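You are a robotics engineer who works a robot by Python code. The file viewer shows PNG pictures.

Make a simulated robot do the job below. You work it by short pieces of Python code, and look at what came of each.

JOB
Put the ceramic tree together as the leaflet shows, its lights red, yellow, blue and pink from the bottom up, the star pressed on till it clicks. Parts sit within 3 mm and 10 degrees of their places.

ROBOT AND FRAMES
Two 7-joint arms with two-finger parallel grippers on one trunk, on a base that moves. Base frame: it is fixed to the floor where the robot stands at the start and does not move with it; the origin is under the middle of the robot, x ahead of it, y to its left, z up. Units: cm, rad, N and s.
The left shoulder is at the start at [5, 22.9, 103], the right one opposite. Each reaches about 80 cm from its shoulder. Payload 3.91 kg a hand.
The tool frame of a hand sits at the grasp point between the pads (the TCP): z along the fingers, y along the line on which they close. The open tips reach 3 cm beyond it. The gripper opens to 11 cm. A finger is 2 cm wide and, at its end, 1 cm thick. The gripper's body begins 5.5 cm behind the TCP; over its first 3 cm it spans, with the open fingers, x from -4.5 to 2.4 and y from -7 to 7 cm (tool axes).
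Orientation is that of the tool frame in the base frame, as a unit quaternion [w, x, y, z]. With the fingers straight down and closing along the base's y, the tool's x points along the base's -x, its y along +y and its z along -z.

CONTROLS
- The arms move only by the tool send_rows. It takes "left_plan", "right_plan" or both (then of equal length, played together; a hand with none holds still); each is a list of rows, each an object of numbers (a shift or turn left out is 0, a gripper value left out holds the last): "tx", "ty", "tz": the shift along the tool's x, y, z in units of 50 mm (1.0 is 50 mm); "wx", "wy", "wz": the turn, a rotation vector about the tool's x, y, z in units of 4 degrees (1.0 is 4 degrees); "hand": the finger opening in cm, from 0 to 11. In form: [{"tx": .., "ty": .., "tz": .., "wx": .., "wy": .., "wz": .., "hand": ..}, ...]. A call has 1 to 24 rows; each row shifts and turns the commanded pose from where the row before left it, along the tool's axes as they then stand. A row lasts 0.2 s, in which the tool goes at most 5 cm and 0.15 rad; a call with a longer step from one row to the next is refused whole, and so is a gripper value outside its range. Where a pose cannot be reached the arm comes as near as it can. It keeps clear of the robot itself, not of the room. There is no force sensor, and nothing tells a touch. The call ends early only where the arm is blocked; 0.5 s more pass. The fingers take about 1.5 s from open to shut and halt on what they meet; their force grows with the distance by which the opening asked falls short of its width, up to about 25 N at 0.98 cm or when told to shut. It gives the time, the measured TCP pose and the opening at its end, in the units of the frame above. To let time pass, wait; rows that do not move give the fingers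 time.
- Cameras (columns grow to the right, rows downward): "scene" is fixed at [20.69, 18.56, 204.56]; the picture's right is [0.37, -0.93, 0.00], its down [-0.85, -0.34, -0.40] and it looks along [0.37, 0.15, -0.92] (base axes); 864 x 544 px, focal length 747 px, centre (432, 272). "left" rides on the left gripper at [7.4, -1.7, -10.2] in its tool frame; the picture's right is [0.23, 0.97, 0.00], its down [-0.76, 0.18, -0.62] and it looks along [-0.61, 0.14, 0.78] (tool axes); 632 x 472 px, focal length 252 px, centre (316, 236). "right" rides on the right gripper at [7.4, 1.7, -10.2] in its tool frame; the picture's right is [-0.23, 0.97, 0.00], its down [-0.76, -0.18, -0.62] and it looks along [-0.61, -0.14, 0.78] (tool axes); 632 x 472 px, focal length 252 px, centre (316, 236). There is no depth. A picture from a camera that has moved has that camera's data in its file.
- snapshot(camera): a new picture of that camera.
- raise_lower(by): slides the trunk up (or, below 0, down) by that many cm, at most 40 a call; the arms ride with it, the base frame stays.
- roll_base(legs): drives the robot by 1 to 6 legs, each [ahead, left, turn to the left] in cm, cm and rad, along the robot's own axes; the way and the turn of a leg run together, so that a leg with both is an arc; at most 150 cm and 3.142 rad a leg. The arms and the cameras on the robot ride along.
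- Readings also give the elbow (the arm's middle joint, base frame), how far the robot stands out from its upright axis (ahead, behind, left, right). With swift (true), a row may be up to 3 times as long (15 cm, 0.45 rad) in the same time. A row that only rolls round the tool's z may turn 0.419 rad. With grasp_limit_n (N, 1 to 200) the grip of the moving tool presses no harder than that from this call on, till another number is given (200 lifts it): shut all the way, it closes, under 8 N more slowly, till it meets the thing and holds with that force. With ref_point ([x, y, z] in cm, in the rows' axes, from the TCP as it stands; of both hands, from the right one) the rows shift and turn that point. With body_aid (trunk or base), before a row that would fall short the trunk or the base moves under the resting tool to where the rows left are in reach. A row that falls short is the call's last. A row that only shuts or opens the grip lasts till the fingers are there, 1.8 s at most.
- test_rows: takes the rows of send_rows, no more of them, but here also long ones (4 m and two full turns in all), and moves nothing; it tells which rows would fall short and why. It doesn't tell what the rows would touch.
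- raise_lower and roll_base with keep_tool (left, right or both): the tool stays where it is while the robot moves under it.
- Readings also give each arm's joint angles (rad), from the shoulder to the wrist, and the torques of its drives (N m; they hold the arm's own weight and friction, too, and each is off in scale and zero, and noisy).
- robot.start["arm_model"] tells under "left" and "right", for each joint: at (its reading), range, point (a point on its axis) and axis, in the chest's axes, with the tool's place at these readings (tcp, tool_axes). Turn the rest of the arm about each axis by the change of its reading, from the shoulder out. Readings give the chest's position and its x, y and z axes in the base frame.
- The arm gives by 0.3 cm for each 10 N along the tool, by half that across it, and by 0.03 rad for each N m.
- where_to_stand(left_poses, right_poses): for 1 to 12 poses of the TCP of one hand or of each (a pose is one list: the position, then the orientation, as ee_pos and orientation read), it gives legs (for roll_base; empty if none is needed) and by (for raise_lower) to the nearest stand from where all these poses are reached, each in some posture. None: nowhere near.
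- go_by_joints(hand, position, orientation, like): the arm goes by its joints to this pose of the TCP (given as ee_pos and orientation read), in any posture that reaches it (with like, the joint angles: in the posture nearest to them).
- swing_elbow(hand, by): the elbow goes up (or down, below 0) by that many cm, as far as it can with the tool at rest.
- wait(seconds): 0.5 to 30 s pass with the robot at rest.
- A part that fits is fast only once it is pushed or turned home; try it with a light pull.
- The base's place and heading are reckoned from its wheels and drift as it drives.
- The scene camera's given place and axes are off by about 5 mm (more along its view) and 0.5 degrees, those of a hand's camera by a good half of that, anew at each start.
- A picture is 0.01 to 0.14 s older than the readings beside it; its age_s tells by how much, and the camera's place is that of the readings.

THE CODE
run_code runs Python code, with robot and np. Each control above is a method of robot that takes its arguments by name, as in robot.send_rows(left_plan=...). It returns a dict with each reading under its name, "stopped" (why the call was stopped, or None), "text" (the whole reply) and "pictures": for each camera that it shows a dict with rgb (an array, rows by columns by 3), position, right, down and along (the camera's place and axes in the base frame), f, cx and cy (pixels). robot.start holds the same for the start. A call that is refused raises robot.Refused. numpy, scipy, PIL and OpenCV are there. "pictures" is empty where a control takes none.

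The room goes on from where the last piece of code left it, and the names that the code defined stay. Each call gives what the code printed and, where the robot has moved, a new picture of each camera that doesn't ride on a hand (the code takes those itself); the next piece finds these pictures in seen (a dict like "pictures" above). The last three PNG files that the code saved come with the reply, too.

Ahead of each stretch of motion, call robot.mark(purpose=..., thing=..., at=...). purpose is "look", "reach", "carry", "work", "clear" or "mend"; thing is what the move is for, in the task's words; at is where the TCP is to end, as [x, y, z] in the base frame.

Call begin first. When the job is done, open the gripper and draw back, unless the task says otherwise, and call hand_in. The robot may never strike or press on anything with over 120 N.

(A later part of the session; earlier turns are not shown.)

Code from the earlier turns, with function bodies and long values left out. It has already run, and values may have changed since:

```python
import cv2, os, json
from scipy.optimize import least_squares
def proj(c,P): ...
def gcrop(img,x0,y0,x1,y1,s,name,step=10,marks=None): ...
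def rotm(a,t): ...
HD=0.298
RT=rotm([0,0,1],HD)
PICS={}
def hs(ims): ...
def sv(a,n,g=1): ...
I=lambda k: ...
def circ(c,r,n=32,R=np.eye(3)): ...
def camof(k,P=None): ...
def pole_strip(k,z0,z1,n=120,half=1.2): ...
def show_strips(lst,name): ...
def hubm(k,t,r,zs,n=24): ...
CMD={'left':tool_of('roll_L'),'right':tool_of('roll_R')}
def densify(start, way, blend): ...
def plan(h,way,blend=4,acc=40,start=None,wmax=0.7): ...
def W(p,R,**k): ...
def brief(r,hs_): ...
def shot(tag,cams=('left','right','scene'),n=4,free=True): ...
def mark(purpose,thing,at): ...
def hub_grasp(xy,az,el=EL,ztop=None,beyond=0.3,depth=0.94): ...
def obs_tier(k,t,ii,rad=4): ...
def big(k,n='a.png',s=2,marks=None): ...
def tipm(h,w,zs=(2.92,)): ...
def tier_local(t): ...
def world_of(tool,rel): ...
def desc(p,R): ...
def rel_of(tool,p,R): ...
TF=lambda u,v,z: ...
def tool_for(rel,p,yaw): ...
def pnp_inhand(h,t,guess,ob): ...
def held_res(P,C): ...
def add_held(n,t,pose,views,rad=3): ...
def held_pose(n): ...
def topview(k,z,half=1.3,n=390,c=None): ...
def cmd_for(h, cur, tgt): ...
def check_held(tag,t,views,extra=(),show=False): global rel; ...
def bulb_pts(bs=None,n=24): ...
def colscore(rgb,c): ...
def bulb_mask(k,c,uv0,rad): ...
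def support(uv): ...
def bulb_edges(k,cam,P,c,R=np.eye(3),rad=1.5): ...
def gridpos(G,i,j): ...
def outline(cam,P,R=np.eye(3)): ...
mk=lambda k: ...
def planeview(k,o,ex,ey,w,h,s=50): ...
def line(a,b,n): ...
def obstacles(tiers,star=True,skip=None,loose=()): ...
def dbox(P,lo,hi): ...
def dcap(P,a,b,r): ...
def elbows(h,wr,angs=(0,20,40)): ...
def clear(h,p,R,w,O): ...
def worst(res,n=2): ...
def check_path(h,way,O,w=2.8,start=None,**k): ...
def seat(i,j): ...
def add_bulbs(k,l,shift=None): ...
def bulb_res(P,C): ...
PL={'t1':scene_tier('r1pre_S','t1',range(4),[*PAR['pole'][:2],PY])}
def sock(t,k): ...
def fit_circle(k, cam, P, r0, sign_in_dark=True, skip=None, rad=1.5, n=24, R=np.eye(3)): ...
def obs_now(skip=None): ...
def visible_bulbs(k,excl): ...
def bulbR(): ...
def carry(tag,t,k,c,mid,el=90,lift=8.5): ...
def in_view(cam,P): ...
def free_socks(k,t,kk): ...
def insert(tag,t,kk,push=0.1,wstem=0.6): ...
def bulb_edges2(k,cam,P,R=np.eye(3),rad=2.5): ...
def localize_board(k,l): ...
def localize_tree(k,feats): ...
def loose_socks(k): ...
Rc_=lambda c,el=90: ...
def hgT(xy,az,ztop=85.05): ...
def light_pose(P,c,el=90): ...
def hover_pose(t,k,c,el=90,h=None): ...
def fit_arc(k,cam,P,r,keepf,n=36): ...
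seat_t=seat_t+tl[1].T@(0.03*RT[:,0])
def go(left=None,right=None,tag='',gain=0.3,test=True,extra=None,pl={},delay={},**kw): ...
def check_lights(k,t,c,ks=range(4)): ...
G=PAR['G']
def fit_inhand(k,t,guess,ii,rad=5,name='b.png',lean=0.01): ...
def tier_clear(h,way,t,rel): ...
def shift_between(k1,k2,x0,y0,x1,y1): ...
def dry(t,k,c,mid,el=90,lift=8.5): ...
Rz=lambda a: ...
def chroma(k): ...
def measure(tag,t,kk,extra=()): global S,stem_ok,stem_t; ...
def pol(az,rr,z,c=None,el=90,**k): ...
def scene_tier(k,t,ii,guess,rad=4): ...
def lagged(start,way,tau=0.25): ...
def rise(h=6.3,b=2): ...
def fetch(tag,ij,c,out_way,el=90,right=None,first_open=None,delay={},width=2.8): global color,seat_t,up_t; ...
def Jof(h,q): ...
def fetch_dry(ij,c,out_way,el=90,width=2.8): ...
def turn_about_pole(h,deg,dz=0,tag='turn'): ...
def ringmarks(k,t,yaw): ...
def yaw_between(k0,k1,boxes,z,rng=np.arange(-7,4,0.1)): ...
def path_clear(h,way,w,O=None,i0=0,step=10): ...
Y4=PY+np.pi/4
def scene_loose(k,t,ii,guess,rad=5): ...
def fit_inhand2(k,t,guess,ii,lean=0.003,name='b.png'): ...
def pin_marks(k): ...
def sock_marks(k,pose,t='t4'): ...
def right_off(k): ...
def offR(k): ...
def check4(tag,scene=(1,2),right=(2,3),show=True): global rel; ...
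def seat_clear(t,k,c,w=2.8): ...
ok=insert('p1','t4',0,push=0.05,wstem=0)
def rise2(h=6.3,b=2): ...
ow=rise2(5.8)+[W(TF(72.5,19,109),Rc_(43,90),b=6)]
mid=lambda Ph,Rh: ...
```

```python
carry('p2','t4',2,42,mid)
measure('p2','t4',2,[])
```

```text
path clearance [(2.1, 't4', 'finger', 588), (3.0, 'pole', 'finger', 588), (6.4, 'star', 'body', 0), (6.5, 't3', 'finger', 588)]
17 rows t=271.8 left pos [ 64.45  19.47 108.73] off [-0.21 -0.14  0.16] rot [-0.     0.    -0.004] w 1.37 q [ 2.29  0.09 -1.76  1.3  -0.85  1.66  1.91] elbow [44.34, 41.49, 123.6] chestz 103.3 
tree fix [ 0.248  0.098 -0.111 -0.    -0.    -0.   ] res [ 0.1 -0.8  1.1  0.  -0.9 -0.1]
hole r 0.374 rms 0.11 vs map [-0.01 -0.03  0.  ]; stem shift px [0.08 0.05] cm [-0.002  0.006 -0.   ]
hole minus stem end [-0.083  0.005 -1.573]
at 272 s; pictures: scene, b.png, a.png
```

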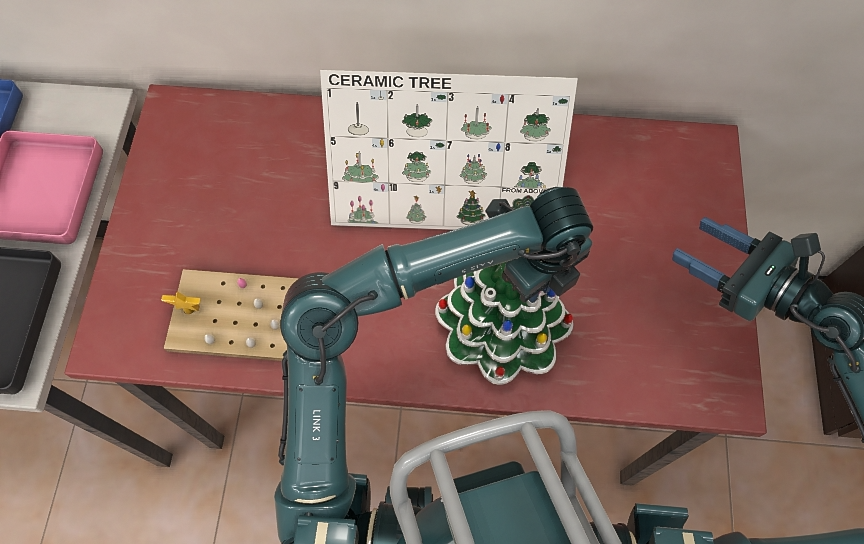

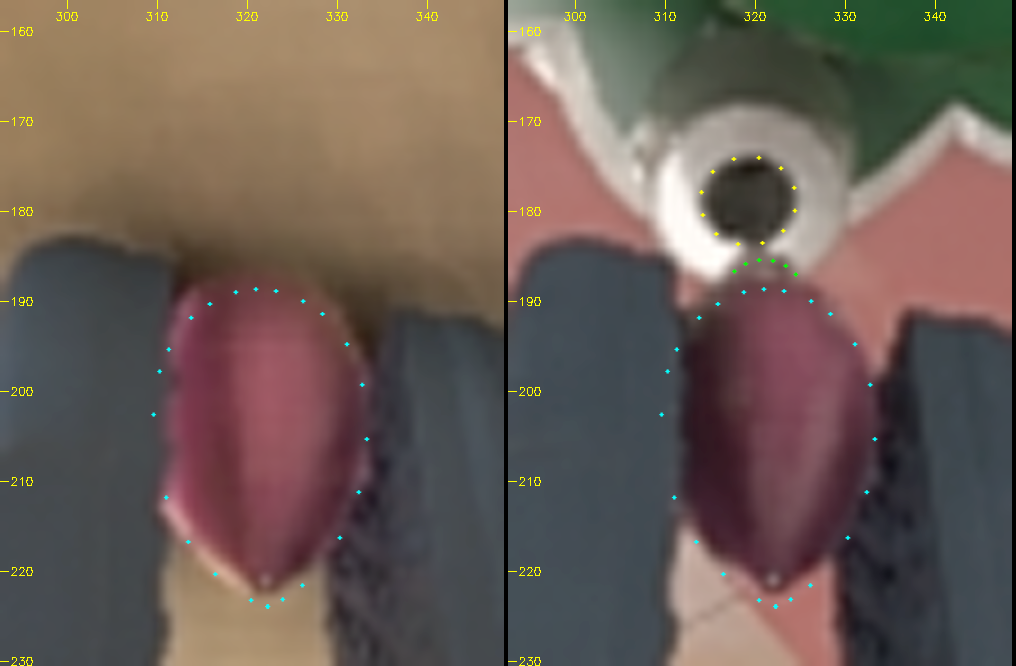

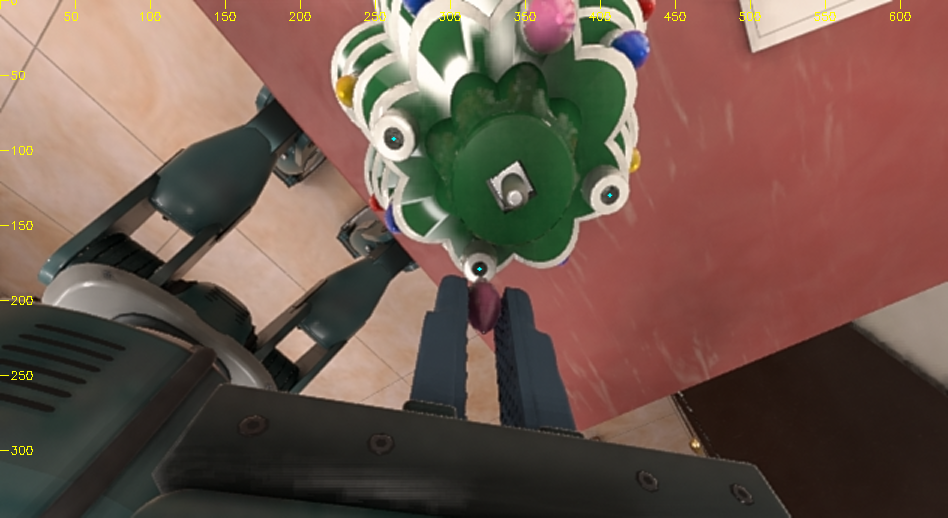

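```python
seat_t[0]+=0.06
ok=insert('p2','t4',2,push=0.05,wstem=0);print(ok)
ow=rise2(6.8)+[W(TF(67.5,15,112),Rc_(15,90),b=6)]
fetch_dry((2,4),-45,ow)
```

```text
5 rows t=272.9 left pos [ 64.57  19.54 106.26] off [-0.05  0.01  0.34] rot [-0. -0.  0.] w 1.37 q [ 2.26  0.1  -1.78  1.37 -0.87  1.61  1.94] elbow [45.27, 42.17, 122.65] chestz 103.3 
slip px 0 0 match 0.63 z over command 0.34 dtorque [-2.2 -0.8 -1.   0.8 -0.1 -0.1  0. ]
True
clearance [(1.0, 't4', 'finger', 0), (2.0, 'lights', 'finger', 40), (2.0, 'pole', 'finger', 112), (3.3, 't3', 'finger', 0), (3.5, 'board bulbs', 'finger', 599)]
21 every row is in reach
at 273 s; pictures: scene, c.png
```

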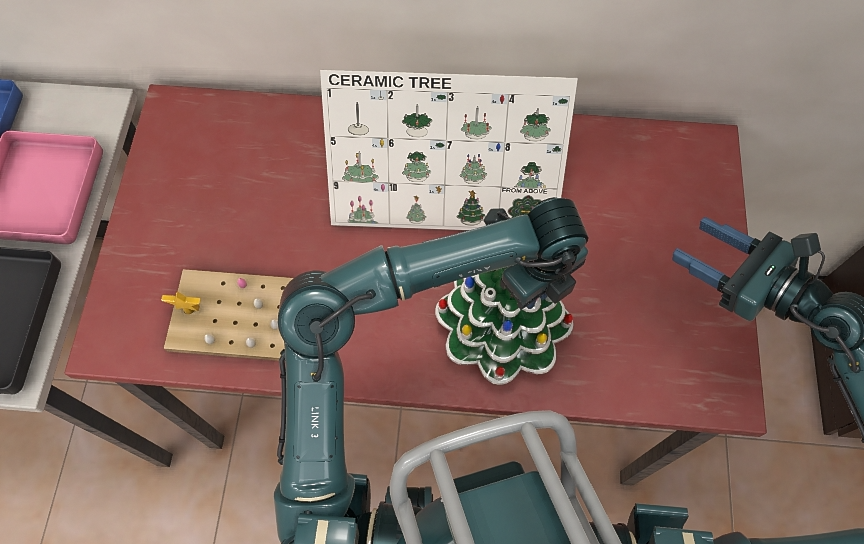

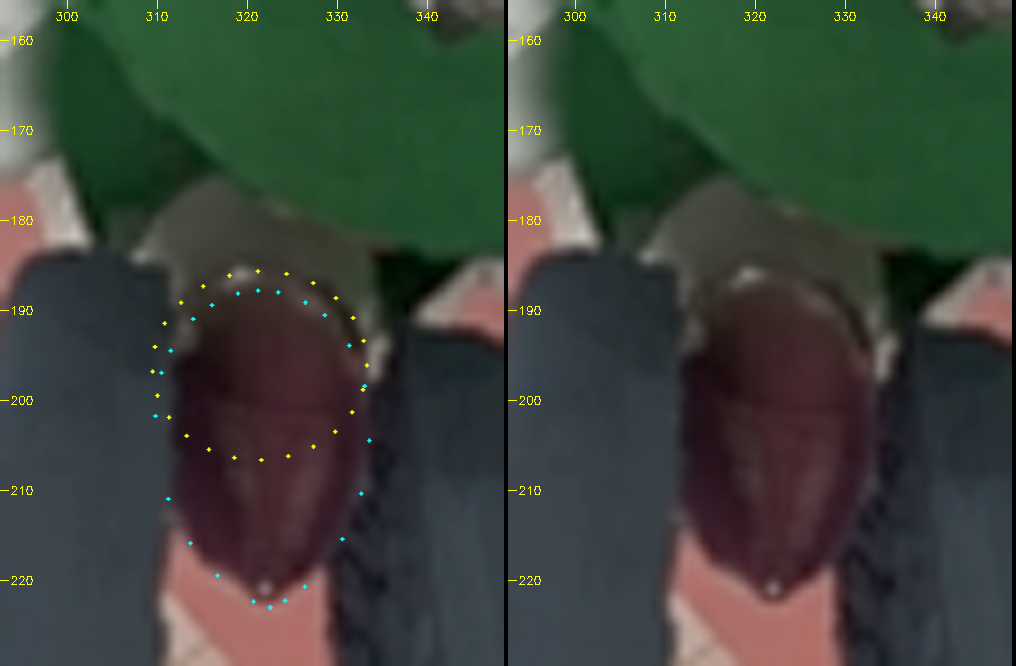

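```python
ow=rise2(7.3,2.2)+[W(TF(66.8,15,112.5),Rc_(15,90),b=6)]
fetch('p3',(2,4),-45,ow,first_open='pink light')
PL['t4']=scene_tier('p3grip_S','t4',[1,3],PL['t4'])
mid=lambda Ph,Rh:[W(TF(75.5,15,113),Rh,b=6),W(Ph+[0,0,4.8]+RT@np.array([0.7,0,0]),Rh,b=3)]
dry('t4',3,-48,mid);seat_clear('t4',3,-48)
```

```text
path clearance [(0.7, 'lights', 'finger', 0), (1.0, 't4', 'finger', 0), (2.6, 'pole', 'finger', 108), (3.3, 't3', 'finger', 0)]
21 rows t=278.3 left pos [56.09 57.33 85.07] off [-0.4  -0.15  0.2 ] rot [0.003 0.003 0.005] w 2.8 q [ 1.82  1.17 -1.87  1.79 -1.49  1.49 -0.18] elbow [27.13, 64.32, 106.42] chestz 103.49 
board fix [0. 0. 0. 0. 0. 0.] rms 0.0 bulbs 0 of 0
seat in tool [ 0.222 -0.101  3.43 ] width 1.38
p3grip_S t4 placed [67.01  23.436] 58.32 res [ 0.07 -0.06 -0.08  0.07  0.02 -0.03]
path clearance [(2.0, 't4', 'finger', 588), (2.6, 'pole', 'finger', 588), (3.9, 'lights', 'finger', 588), (6.7, 't3', 'finger', 588)]
17 every row is in reach
stem clearance [(3.0, 'lights'), (3.2, 'pole'), (3.4, 't4')]
at seat [(0.7, 't4', 'finger'), (2.6, 'pole', 'finger'), (2.7, 'lights', 'finger')]
at 280 s; pictures: scene
```

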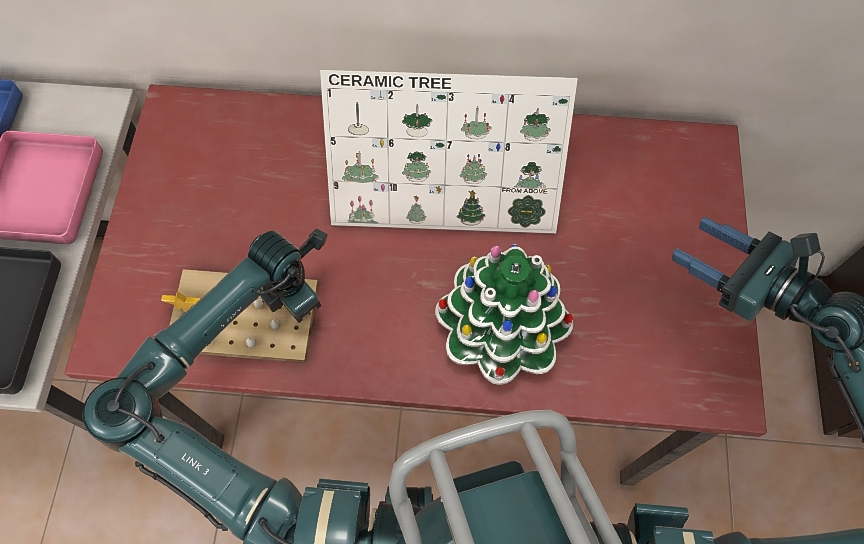

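```python
seat_t[0]-=0.08
carry('p3','t4',3,-48,mid)
measure('p3','t4',3,[])
```

```text
path clearance [(2.0, 't4', 'finger', 588), (2.7, 'pole', 'finger', 588), (4.0, 'lights', 'finger', 588), (6.7, 't3', 'finger', 588)]
17 rows t=283.6 left pos [ 70.7   21.11 108.8 ] off [ 0.03 -0.09  0.09] rot [-0.002  0.001  0.001] w 1.38 q [ 2.16 -0.02 -1.7   0.98 -1.    1.78  0.18] elbow [47.88, 38.89, 120.83] chestz 103.53 
tree fix [ 0.254 -0.002 -0.021 -0.    -0.     0.   ] res [-0.1 -0.5]
hole r 0.381 rms 0.10 vs map [-0.02  0.    0.  ]; stem shift px [-1.27  1.43] cm [-0.121 -0.056  0.   ]
hole minus stem end [-0.249  0.065 -1.618]
at 284 s; pictures: scene, b.png, a.png
```

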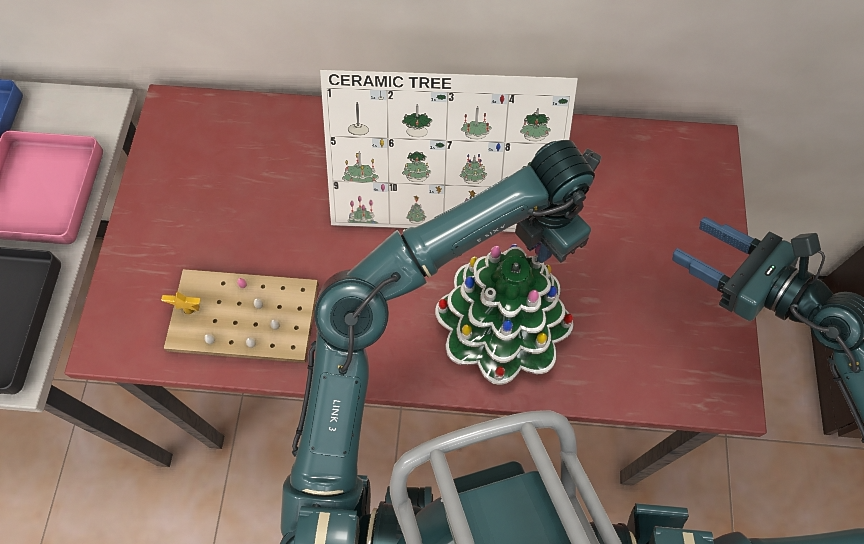

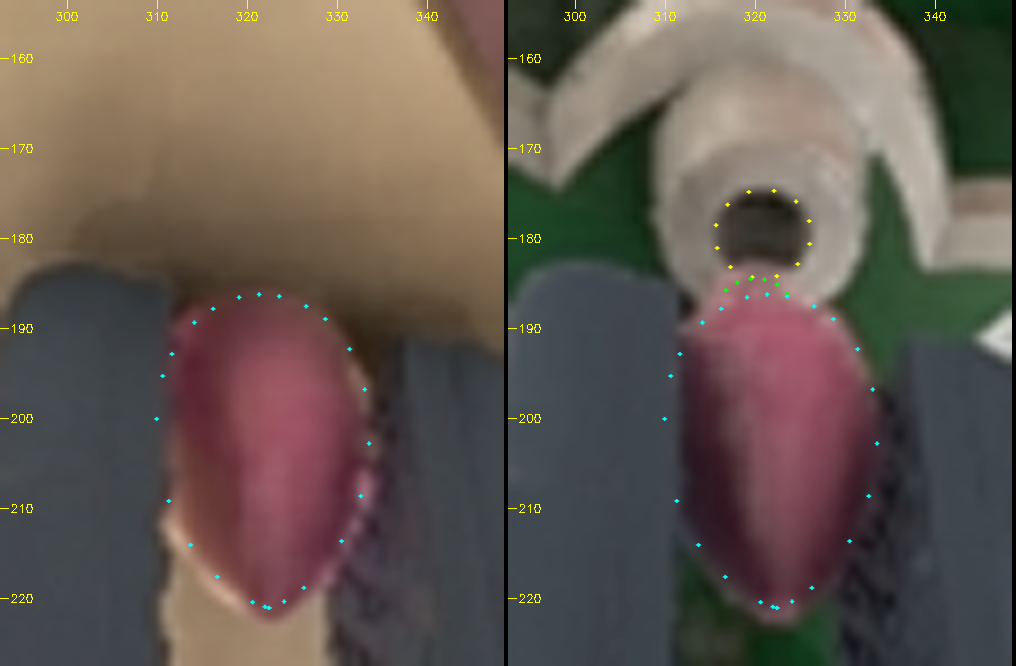

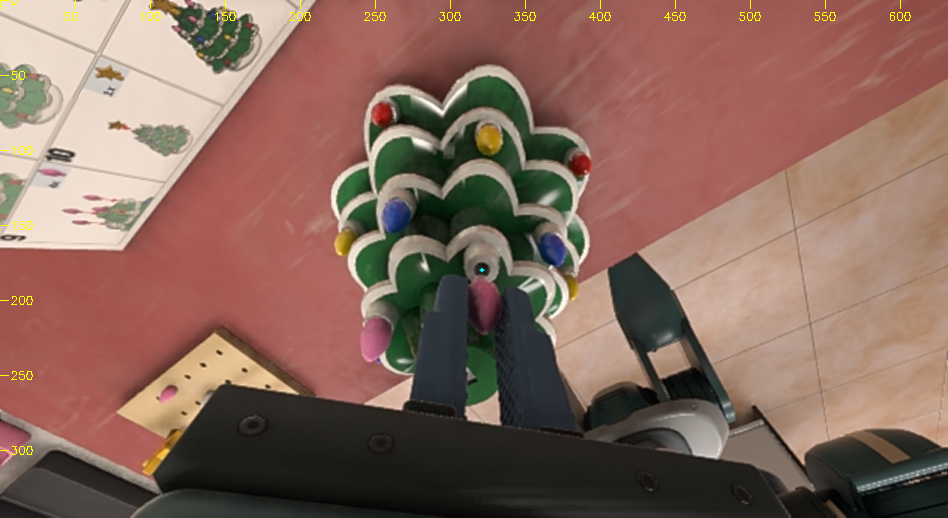

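```python
seat_t[1]=-0.03
ok=insert('p3','t4',3,push=0.05,wstem=0);print(ok)
ow=rise2(7.8,2.4)+[W(TF(75.5,15,113),Rc_(-47,90),b=6)]
fetch_dry((3,1),-45,ow)
```

```text
5 rows t=284.9 left pos [ 70.5   21.16 106.24] off [-0.14 -0.    0.18] rot [-0.001 -0.     0.001] w 1.38 q [ 2.15  0.02 -1.74  1.07 -0.99  1.71  0.22] elbow [47.73, 40.12, 119.84] chestz 103.38 
slip px 0 0 match 0.99 z over command 0.18 dtorque [-1.6 -0.  -0.2  0.9 -0.   0.1  0. ]
True
clearance [(0.7, 't4', 'finger', 0), (1.4, 'board bulbs', 'finger', 599), (2.6, 'lights', 'finger', 40), (2.6, 'pole', 'finger', 0), (3.2, 't3', 'finger', 0)]
22 every row is in reach
at 285 s; pictures: scene, c.png
```

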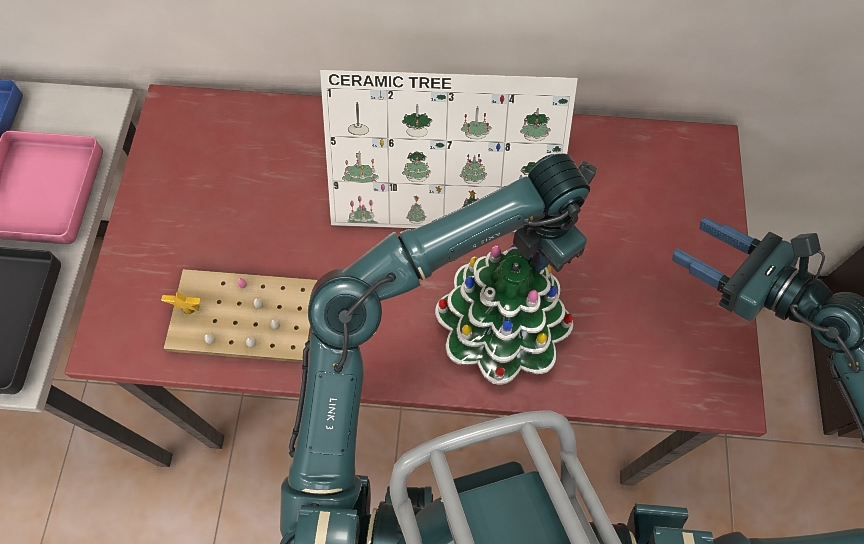

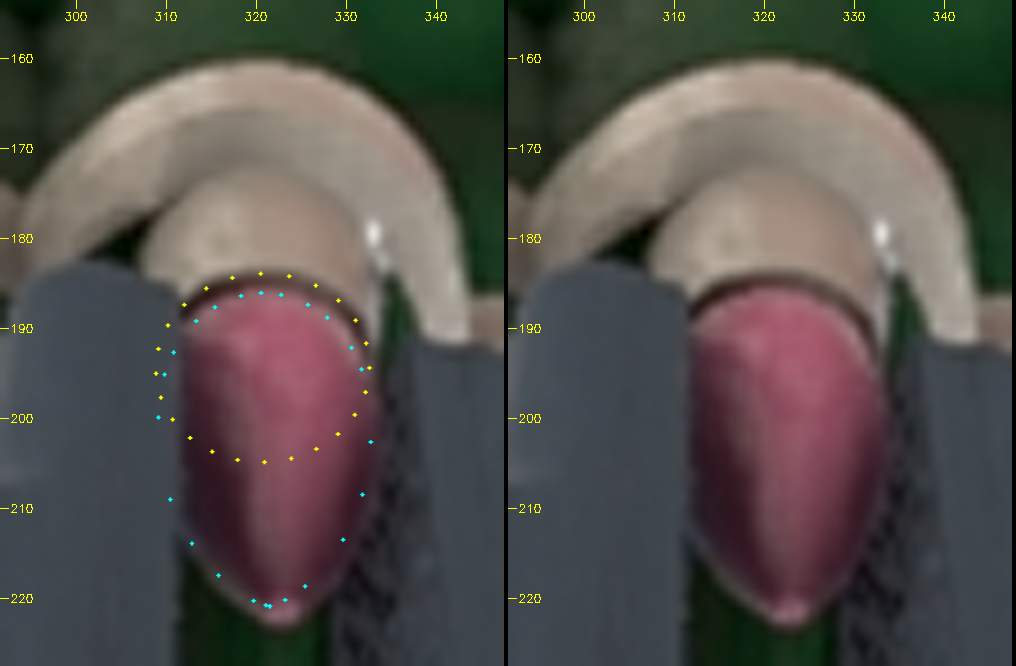

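```python
fetch('p4',(3,1),-45,ow,first_open='pink light')
PL['t4']=scene_tier('p4grip_S','t4',[1],PL['t4'])
mid=lambda Ph,Rh:[W(Ph+RT@np.array([0,10,2.0]),Rh,b=6),W(Ph+[0,0,2.0],Rh,b=2.0)]
dry('t4',1,-48,mid);seat_clear('t4',1,-48)
```

```text
path clearance [(0.7, 'lights', 'finger', 0), (0.7, 't4', 'finger', 0), (2.6, 'pole', 'finger', 0), (3.2, 't3', 'finger', 0)]
22 rows t=290.4 left pos [56.55 68.82 84.83] off [-0.2  -0.03 -0.04] rot [-0.001  0.004  0.003] w 2.76 q [ 1.89  1.17 -2.    1.42 -1.43  1.46 -0.56] elbow [27.02, 64.42, 106.62] chestz 103.36 
board fix [0. 0. 0. 0. 0. 0.] rms 0.0 bulbs 0 of 0
seat in tool [ 0.21  -0.069  3.245] width 1.35
p4grip_S t4 placed [66.99  23.458] 57.23 res [ 0.01 -0.01 -0.02  0.01]
path clearance [(2.1, 't4', 'finger', 588), (2.9, 'pole', 'finger', 588), (4.1, 'lights', 'finger', 588), (4.6, 'star', 'body', 0)]
16 every row is in reach
stem clearance [(4.1, 't4'), (5.3, 'pole'), (6.0, 'lights')]
at seat [(1.0, 't4', 'finger'), (2.9, 'pole', 'finger'), (3.0, 'lights', 'finger')]
at 292 s; pictures: scene
```

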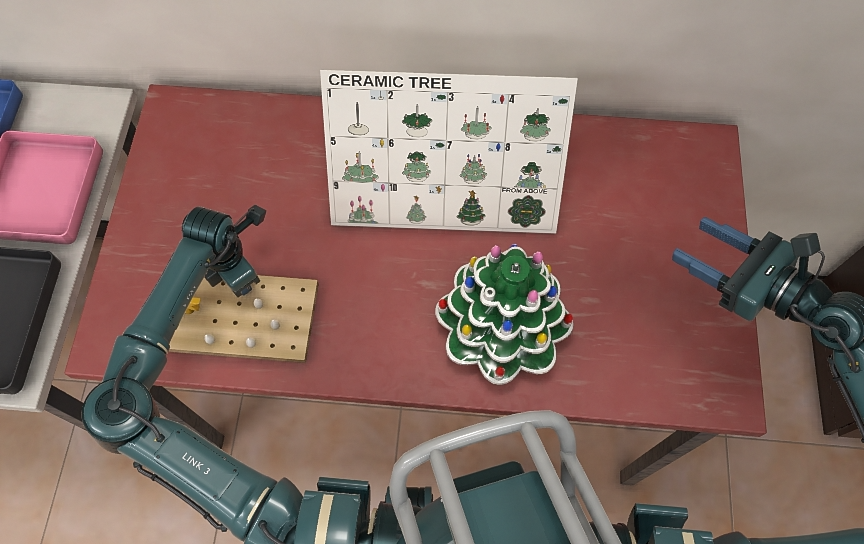

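```python
seat_t[0]-=0.1
carry('p4','t4',1,-48,mid)
measure('p4','t4',1,[])
```

```text
path clearance [(2.0, 't4', 'finger', 588), (2.8, 'pole', 'finger', 588), (4.1, 'lights', 'finger', 588), (4.6, 'star', 'body', 0)]
16 rows t=295.5 left pos [ 63.02  25.96 108.56] off [-0.15  0.03  0.04] rot [ 0.001  0.002 -0.001] w 1.35 q [ 2.25  0.29 -1.7   1.46 -0.93  1.72  0.34] elbow [42.92, 47.43, 121.93] chestz 103.35 
tree fix [ 0.23  -0.104 -0.023 -0.    -0.    -0.   ] res [ 0.1 -0.5]
hole r 0.373 rms 0.11 vs map [-0.02  0.01  0.  ]; stem shift px [-0.95  1.74] cm [-0.138 -0.029  0.   ]
hole minus stem end [-0.118  0.103 -1.551]
at 295 s; pictures: scene, b.png, a.png
```

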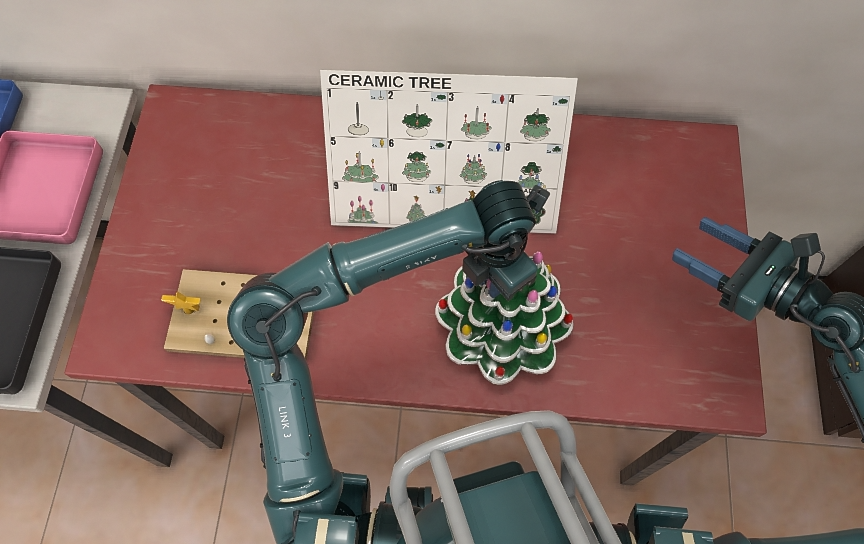

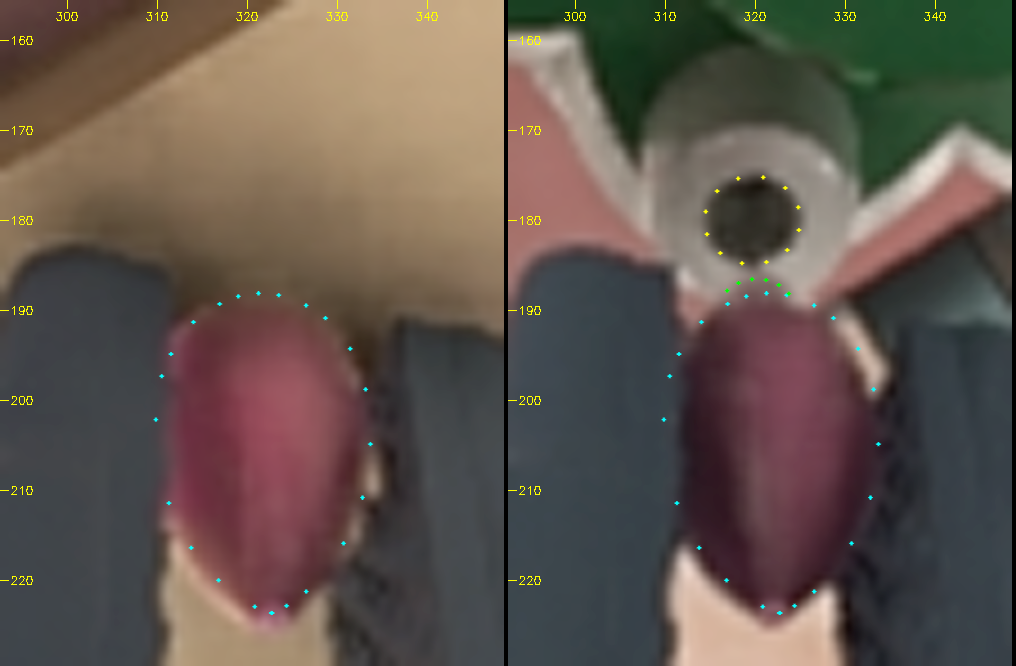

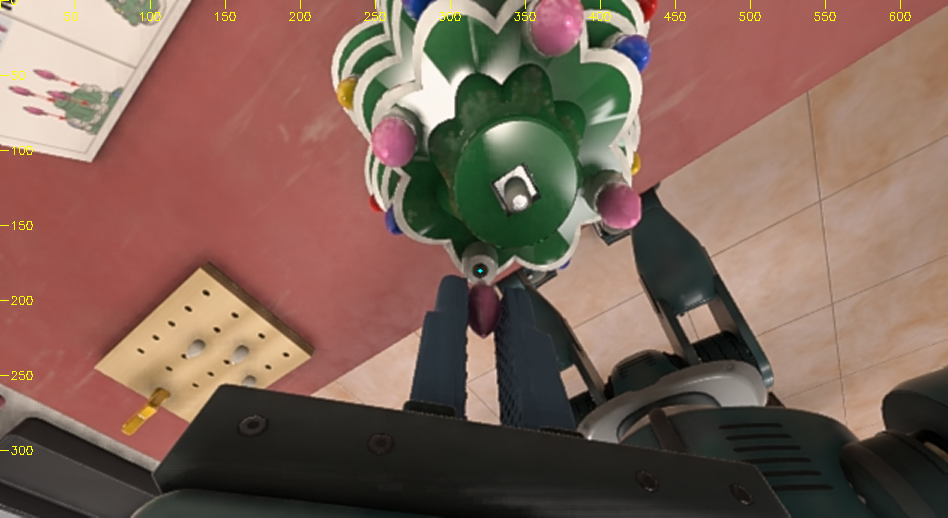

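```python
seat_t[0]-=0.06;seat_t[1]=-0.01
ok=insert('p4','t4',1,push=0.05,wstem=0);print(ok)
shot('p4in',cams=('right',))
sv(hs([gcrop(I(k),150,140,250,240,6,None,20,ringmarks(k,'t4',Y4)) for k in ('p1grip_R','p4in_R')]),'a.png')
for k in ('p2grip_S','p3grip_S','p4grip_S','p4in_S'): print(k,yaw_between('p1grip_S',k,[(502,308,540,318)],101.2),yaw_between('p1grip_S',k,[(542,268,552,292)],101.2))
print(yaw_between('p1grip_R','p4in_R',[(190,203,224,222)],101.2))
```

```text
5 rows t=296.8 left pos [ 63.01  25.84 105.97] off [-0.19 -0.04  0.1 ] rot [-0.003 -0.001  0.001] w 1.35 q [ 2.23  0.31 -1.74  1.53 -0.95  1.65  0.36] elbow [43.33, 48.22, 121.47] chestz 103.35 
slip px 0 0 match 0.65 z over command 0.1 dtorque [-1.2 -0.2 -0.4  0.7  0.   0.   0. ]
True
p2grip_S (np.float64(-0.5), np.float64(0.987)) (np.float64(-0.6), np.float64(0.984))
p3grip_S (np.float64(-0.8), np.float64(0.983)) (np.float64(-0.7), np.float64(0.982))
p4grip_S (np.float64(-1.8), np.float64(0.981)) (np.float64(-1.4), np.float64(0.935))
p4in_S (np.float64(-1.1), np.float64(0.959)) (np.float64(-0.5), np.float64(0.896))
(np.float64(-0.9), np.float64(0.954))
at 297 s; pictures: scene, c.png, a.png
```

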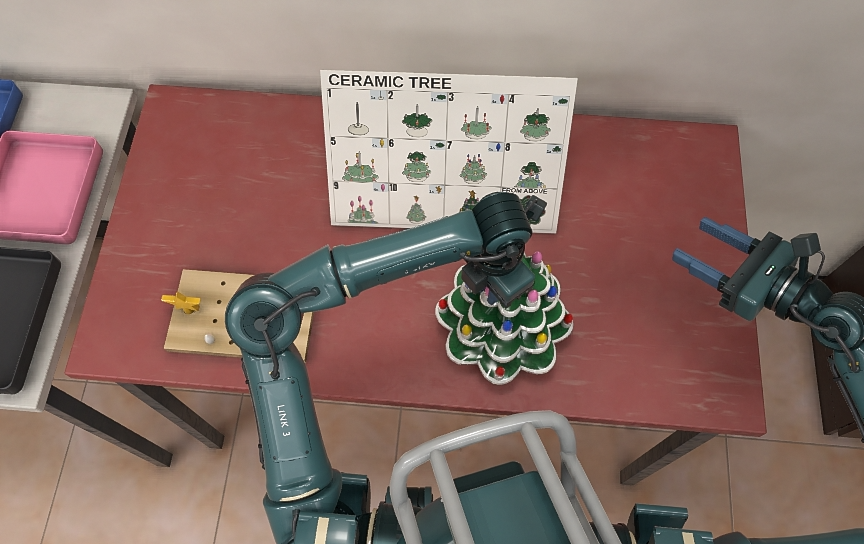

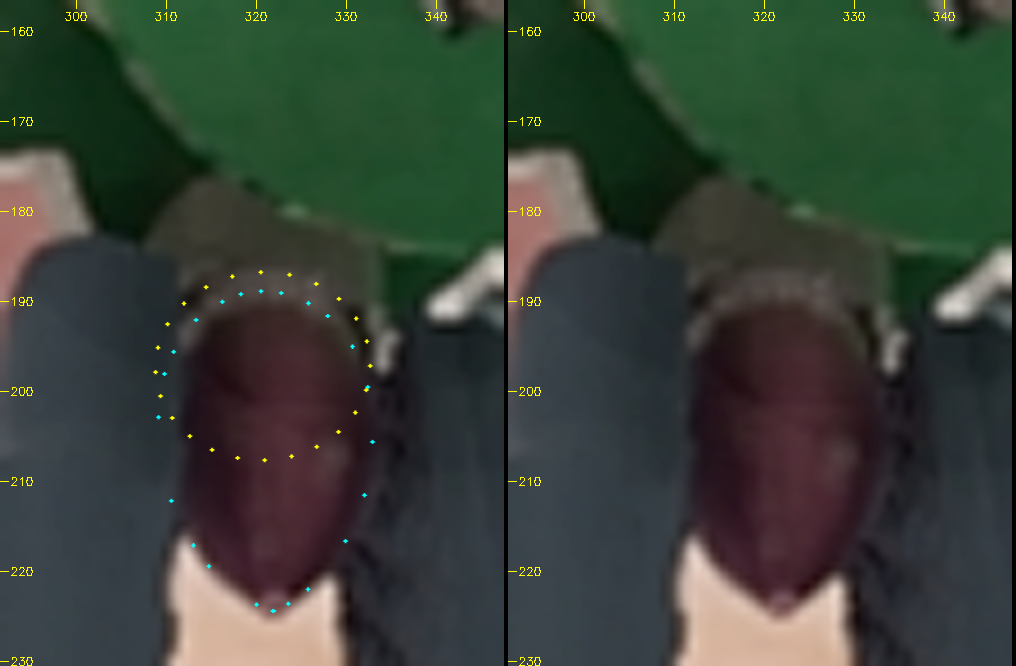

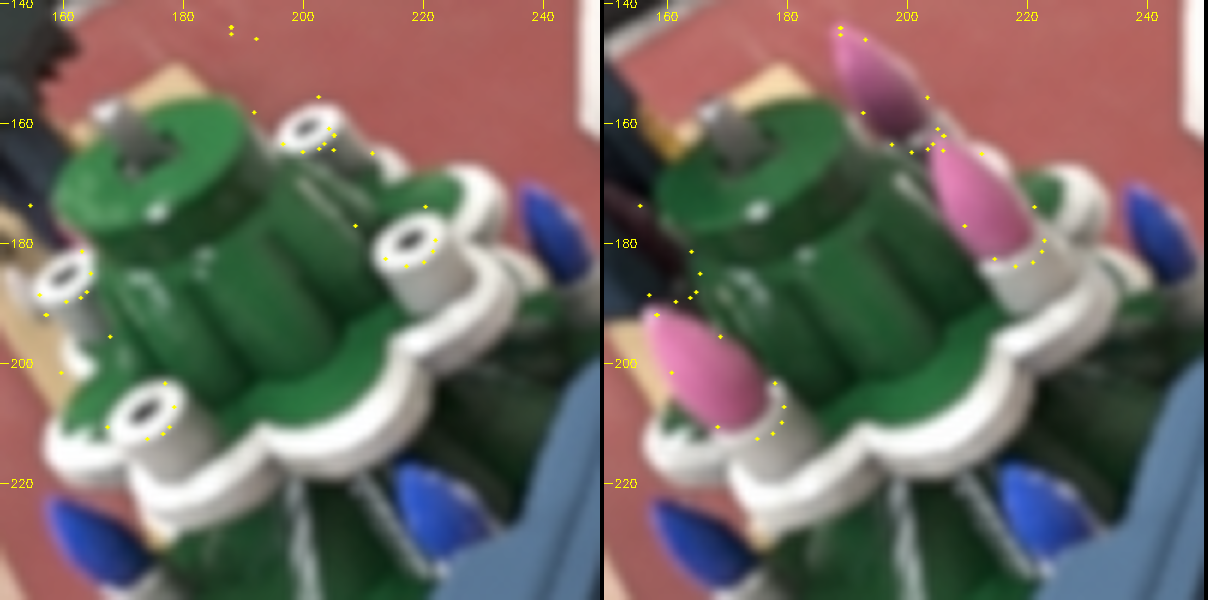

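```python
ST=TF(69.2,57.8,85.5);L_=[]
for k in PICS:
    if PICS[k]['cam']=='scene':continue
    try: cam=camof(k)
    except Exception as e: continue
    d=np.linalg.norm(cam['position']-ST)
    if in_view(cam,ST) and d<34: L_.append((round(d,1),k,proj(cam,ST)[0].round(0),(RT.T@(cam['position']-ST)).round(1)))
for l in sorted(L_,key=lambda a:a[0]):print(l)
ims=[]
for d,k,uv,_ in sorted(L_,key=lambda a:a[0])[:12]:
    r=int(min(252*5.5/d*1.25,115));x0=int(np.clip(uv[0]-r,0,632-2*r));y0=int(np.clip(uv[1]-r,0,472-2*r))
    im=cv2.resize(I(k)[y0:y0+2*r,x0:x0+2*r],(380,380),interpolation=cv2.INTER_CUBIC).copy();cv2.putText(im,k,(4,16),0,0.55,(255,255,255),1);ims.append(im)
while len(ims)%4: ims.append(np.zeros_like(ims[0]))
from PIL import Image
Image.fromarray(np.vstack([np.hstack(ims[i:i+4]) for i in range(0,len(ims),4)]).astype(np.uint8)).save('a.png')
```

```text
(np.float64(10.1), 'p1grip_L', array([227.,  20.]), array([ 2.1, -1.6,  9.7]))
(np.float64(10.4), 'b4grip_L', array([298., 128.]), array([ 2.,  2., 10.]))
(np.float64(16.9), 'y2grip_L', array([ 19., 195.]), array([11.5, -7.7,  9.7]))
(np.float64(21.1), 'r1pre_L', array([ 28., 179.]), array([  9.6, -13.8,  12.8]))
(np.float64(25.5), 't3pre_L', array([107., 196.]), array([ 13.1, -13.5,  17.3]))
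at 297 s; pictures: a.png
```

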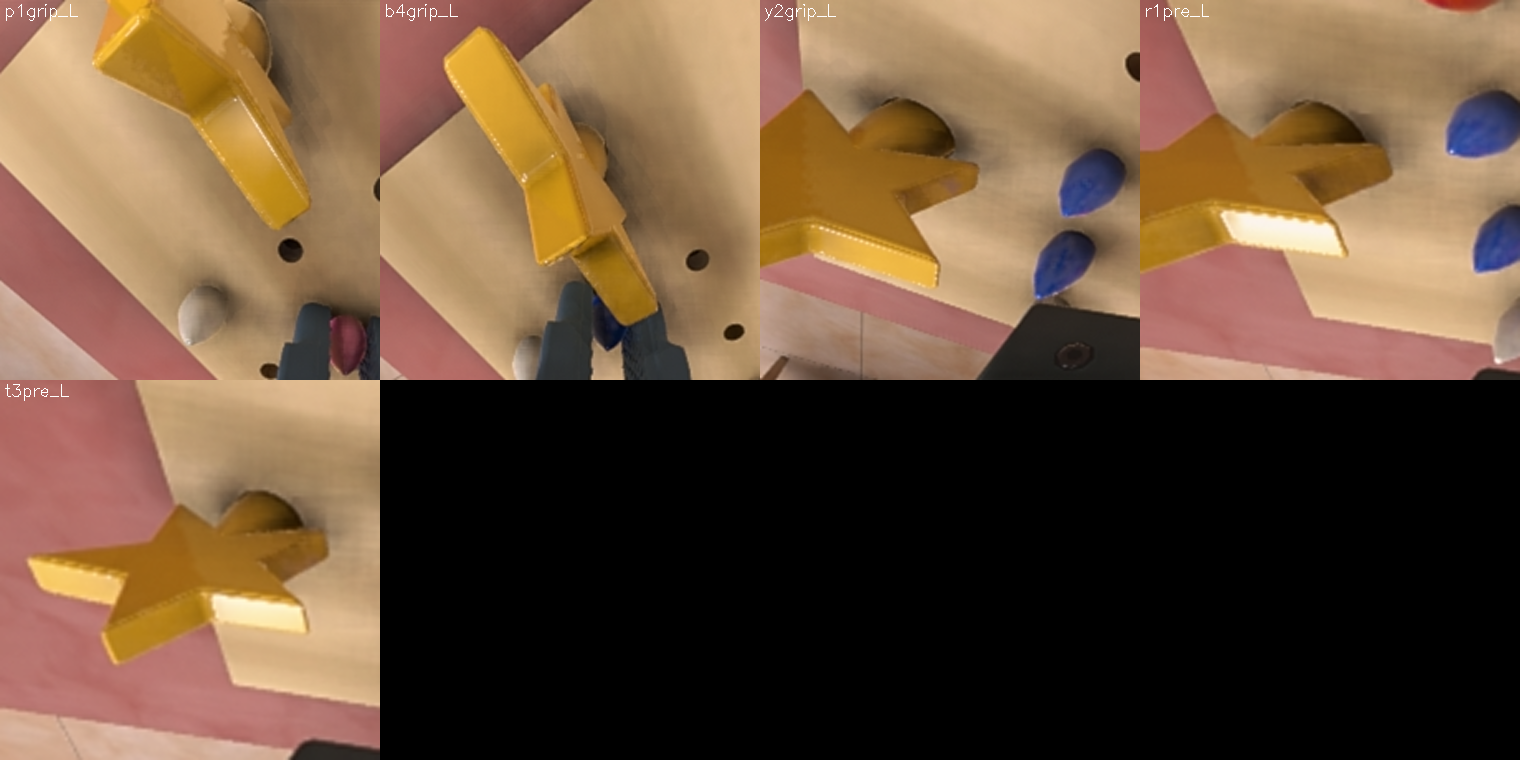

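```python
sv(hs([gcrop(I('t4grip_L'),475,20,535,70,10,None,10),gcrop(I('t4grip_L'),520,55,590,125,8,None,10)]),'a.png')
sv(hs([gcrop(I('t3pre_L'),40,160,165,255,6,None,10),gcrop(I('b4grip_L'),205,15,375,225,3.5,None,20)]),'b.png')
sv(hs([gcrop(I('b2over_L'),50,20,170,100,6,None,10),gcrop(I('y2grip_L'),0,130,130,280,4.5,None,10)]),'c.png')
```

```text
at 297 s; pictures: a.png, b.png, c.png
```

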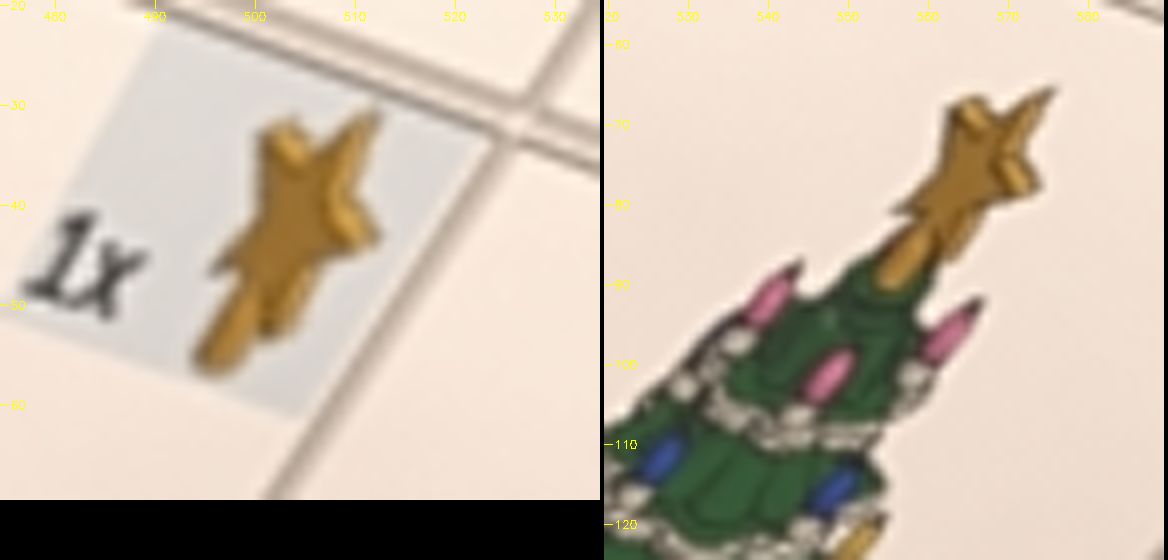

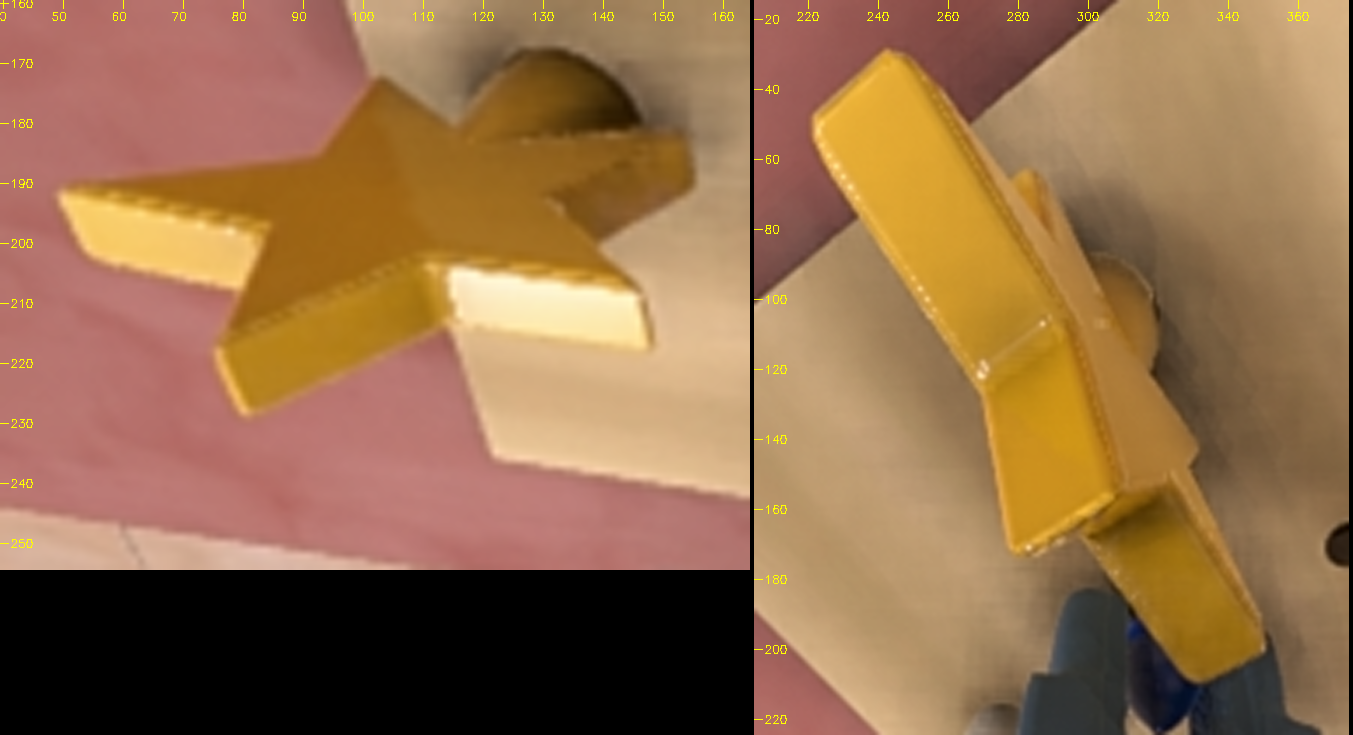

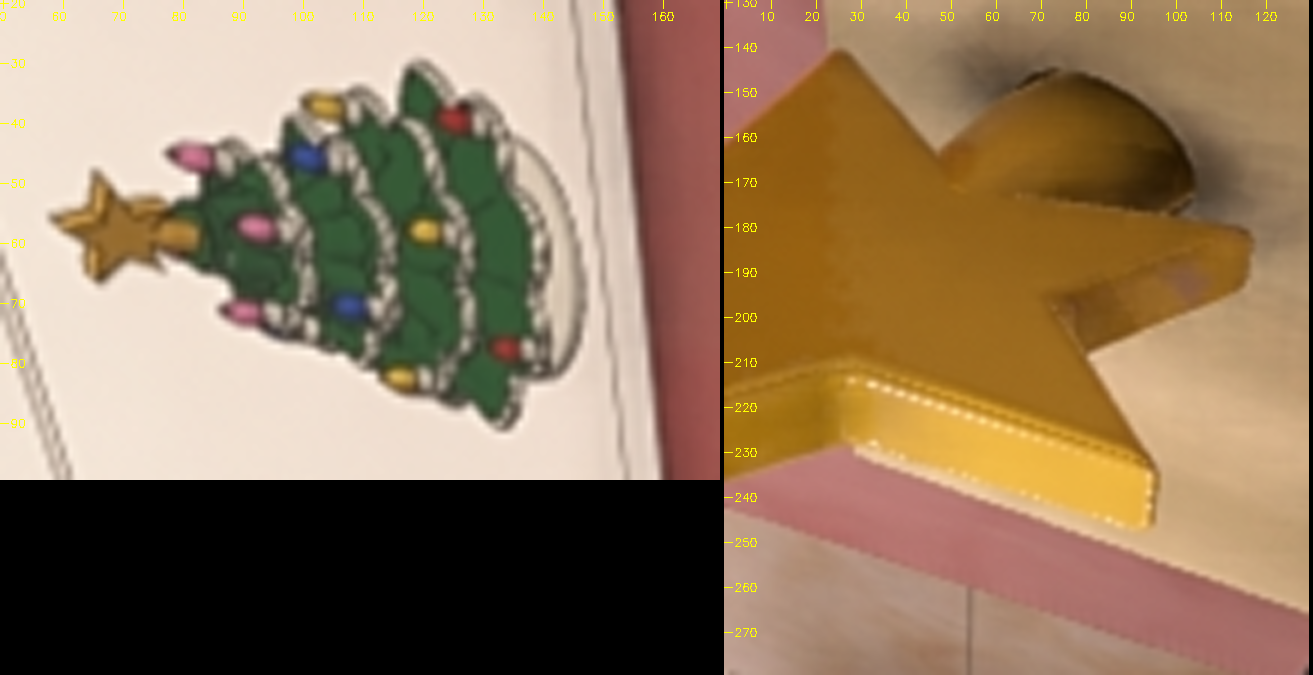

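```python
def star_pt(x,name,face):
    # x: cx,cy,cz,yaw(normal),R,r,t ; angles from the top toward +v
    ang={'top':0,'LA':72,'LL':144,'RL':-144,'RA':-72,'iTL':36,'iL':108,'iB':180,'iR':-108,'iTR':-36}[name];rr=x[5] if name[0]=='i' else x[4]
    a=np.radians(ang);return x[:3]+rotm([0,0,1],x[3])@np.array([face*x[6]/2,rr*np.sin(a),rr*np.cos(a)])
SO=[('t3pre_L','top',1,76,217.5),('t3pre_L','top',-1,80.5,228.5),('t3pre_L','LA',1,49.7,191.3),('t3pre_L','LA',-1,54.5,202),('t3pre_L','RA',1,146.5,208.5),('t3pre_L','RA',-1,148.3,217.5),('t3pre_L','LL',1,102.8,172.3),('t3pre_L','RL',1,153,181.3),('t3pre_L','RL',-1,155,190),('t3pre_L','iL',1,93.5,185.3),('t3pre_L','iR',1,132,192),('t3pre_L','iTR',1,110,202.3),('t3pre_L','iTL',1,85,196),
('b4grip_L','LA',-1,221.7,49),('b4grip_L','LA',1,245.5,29.5),('b4grip_L','top',-1,279,172.5),('b4grip_L','top',1,308.5,157),('b4grip_L','RA',-1,330.5,210),('b4grip_L','RA',1,350.3,200),
('y2grip_L','LL',1,25.5,140.5),('y2grip_L','RL',1,116,181.5),('y2grip_L','RL',-1,115,193),('y2grip_L','RA',1,95.7,234),('y2grip_L','RA',-1,94,247),('y2grip_L','iR',1,70.5,196.5),('y2grip_L','iTR',1,27,208.5)]
o=least_squares(lambda x:np.concatenate([proj(camof(k),star_pt(x,n,f))[0]-[u,v] for k,n,f,u,v in SO]),[*ST,HD,3.4,1.4,1.1],loss='soft_l1');SX=o.x
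print(SX,RT.T@SX[:3],np.degrees(SX[3]-HD),np.sqrt(np.mean(o.fun**2)));print(o.fun.round(1))
print('grid hole',RT.T@gridpos(G,1.5,-1.4))
def star_marks(k,x,rc=0.9,zs=(81.6,)):
    cam=camof(k) if isinstance(k,str) else k;names=['top','iTL','LA','iL','LL','iB','RL','iR','RA','iTR'];m=[(*proj(cam,star_pt(x,n,f))[0],(0,255,255)) for n in names for f in (1,-1)]
    return m+[(*u,(255,0,0)) for z in zs for u in proj(cam,circ(np.array([x[0],x[1],z]),rc,24))]
sv(hs([gcrop(I('y2grip_L'),0,130,130,280,4.5,None,10,star_marks('y2grip_L',SX,0.9)),gcrop(I('t3pre_L'),40,140,165,255,6,None,10,star_marks('t3pre_L',SX,0.9))]),'a.png')
sv(hs([gcrop(I('t3turn_L'),415,125,515,215,6,None,10),gcrop(I('b4over_L'),395,110,465,185,7,None,10),gcrop(I('t3down_R'),255,115,315,190,7,None,10)]),'b.png')
```

```text
[49.134 75.459 85.306  0.292  3.415  1.447  0.906] [69.124 57.707 85.306] -0.3524034974941082 1.3406828128422723
[ 0.5 -2.4  0.5 -2.7  0.7 -2.9  0.8 -2.9  0.4 -2.8  0.6 -2.1  0.8 -2.4  1.2 -1.6  0.9 -1.2 -0.3 -1.2 -0.6 -0.8  1.4 -2.   1.  -0.2 -0.4  0.9 -0.5 -0.7  0.6  1.1 -2.3  0.4  0.4  0.1 -0.5  0.5 -0.5
 -0.6  0.1 -0.2 -1.2  0.6 -1.3  0.6 -1.5  0.5 -0.   0.7 -1.7  2.6]
grid hole [69.053 57.771 82.196]
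at 297 s; pictures: a.png, b.png
```

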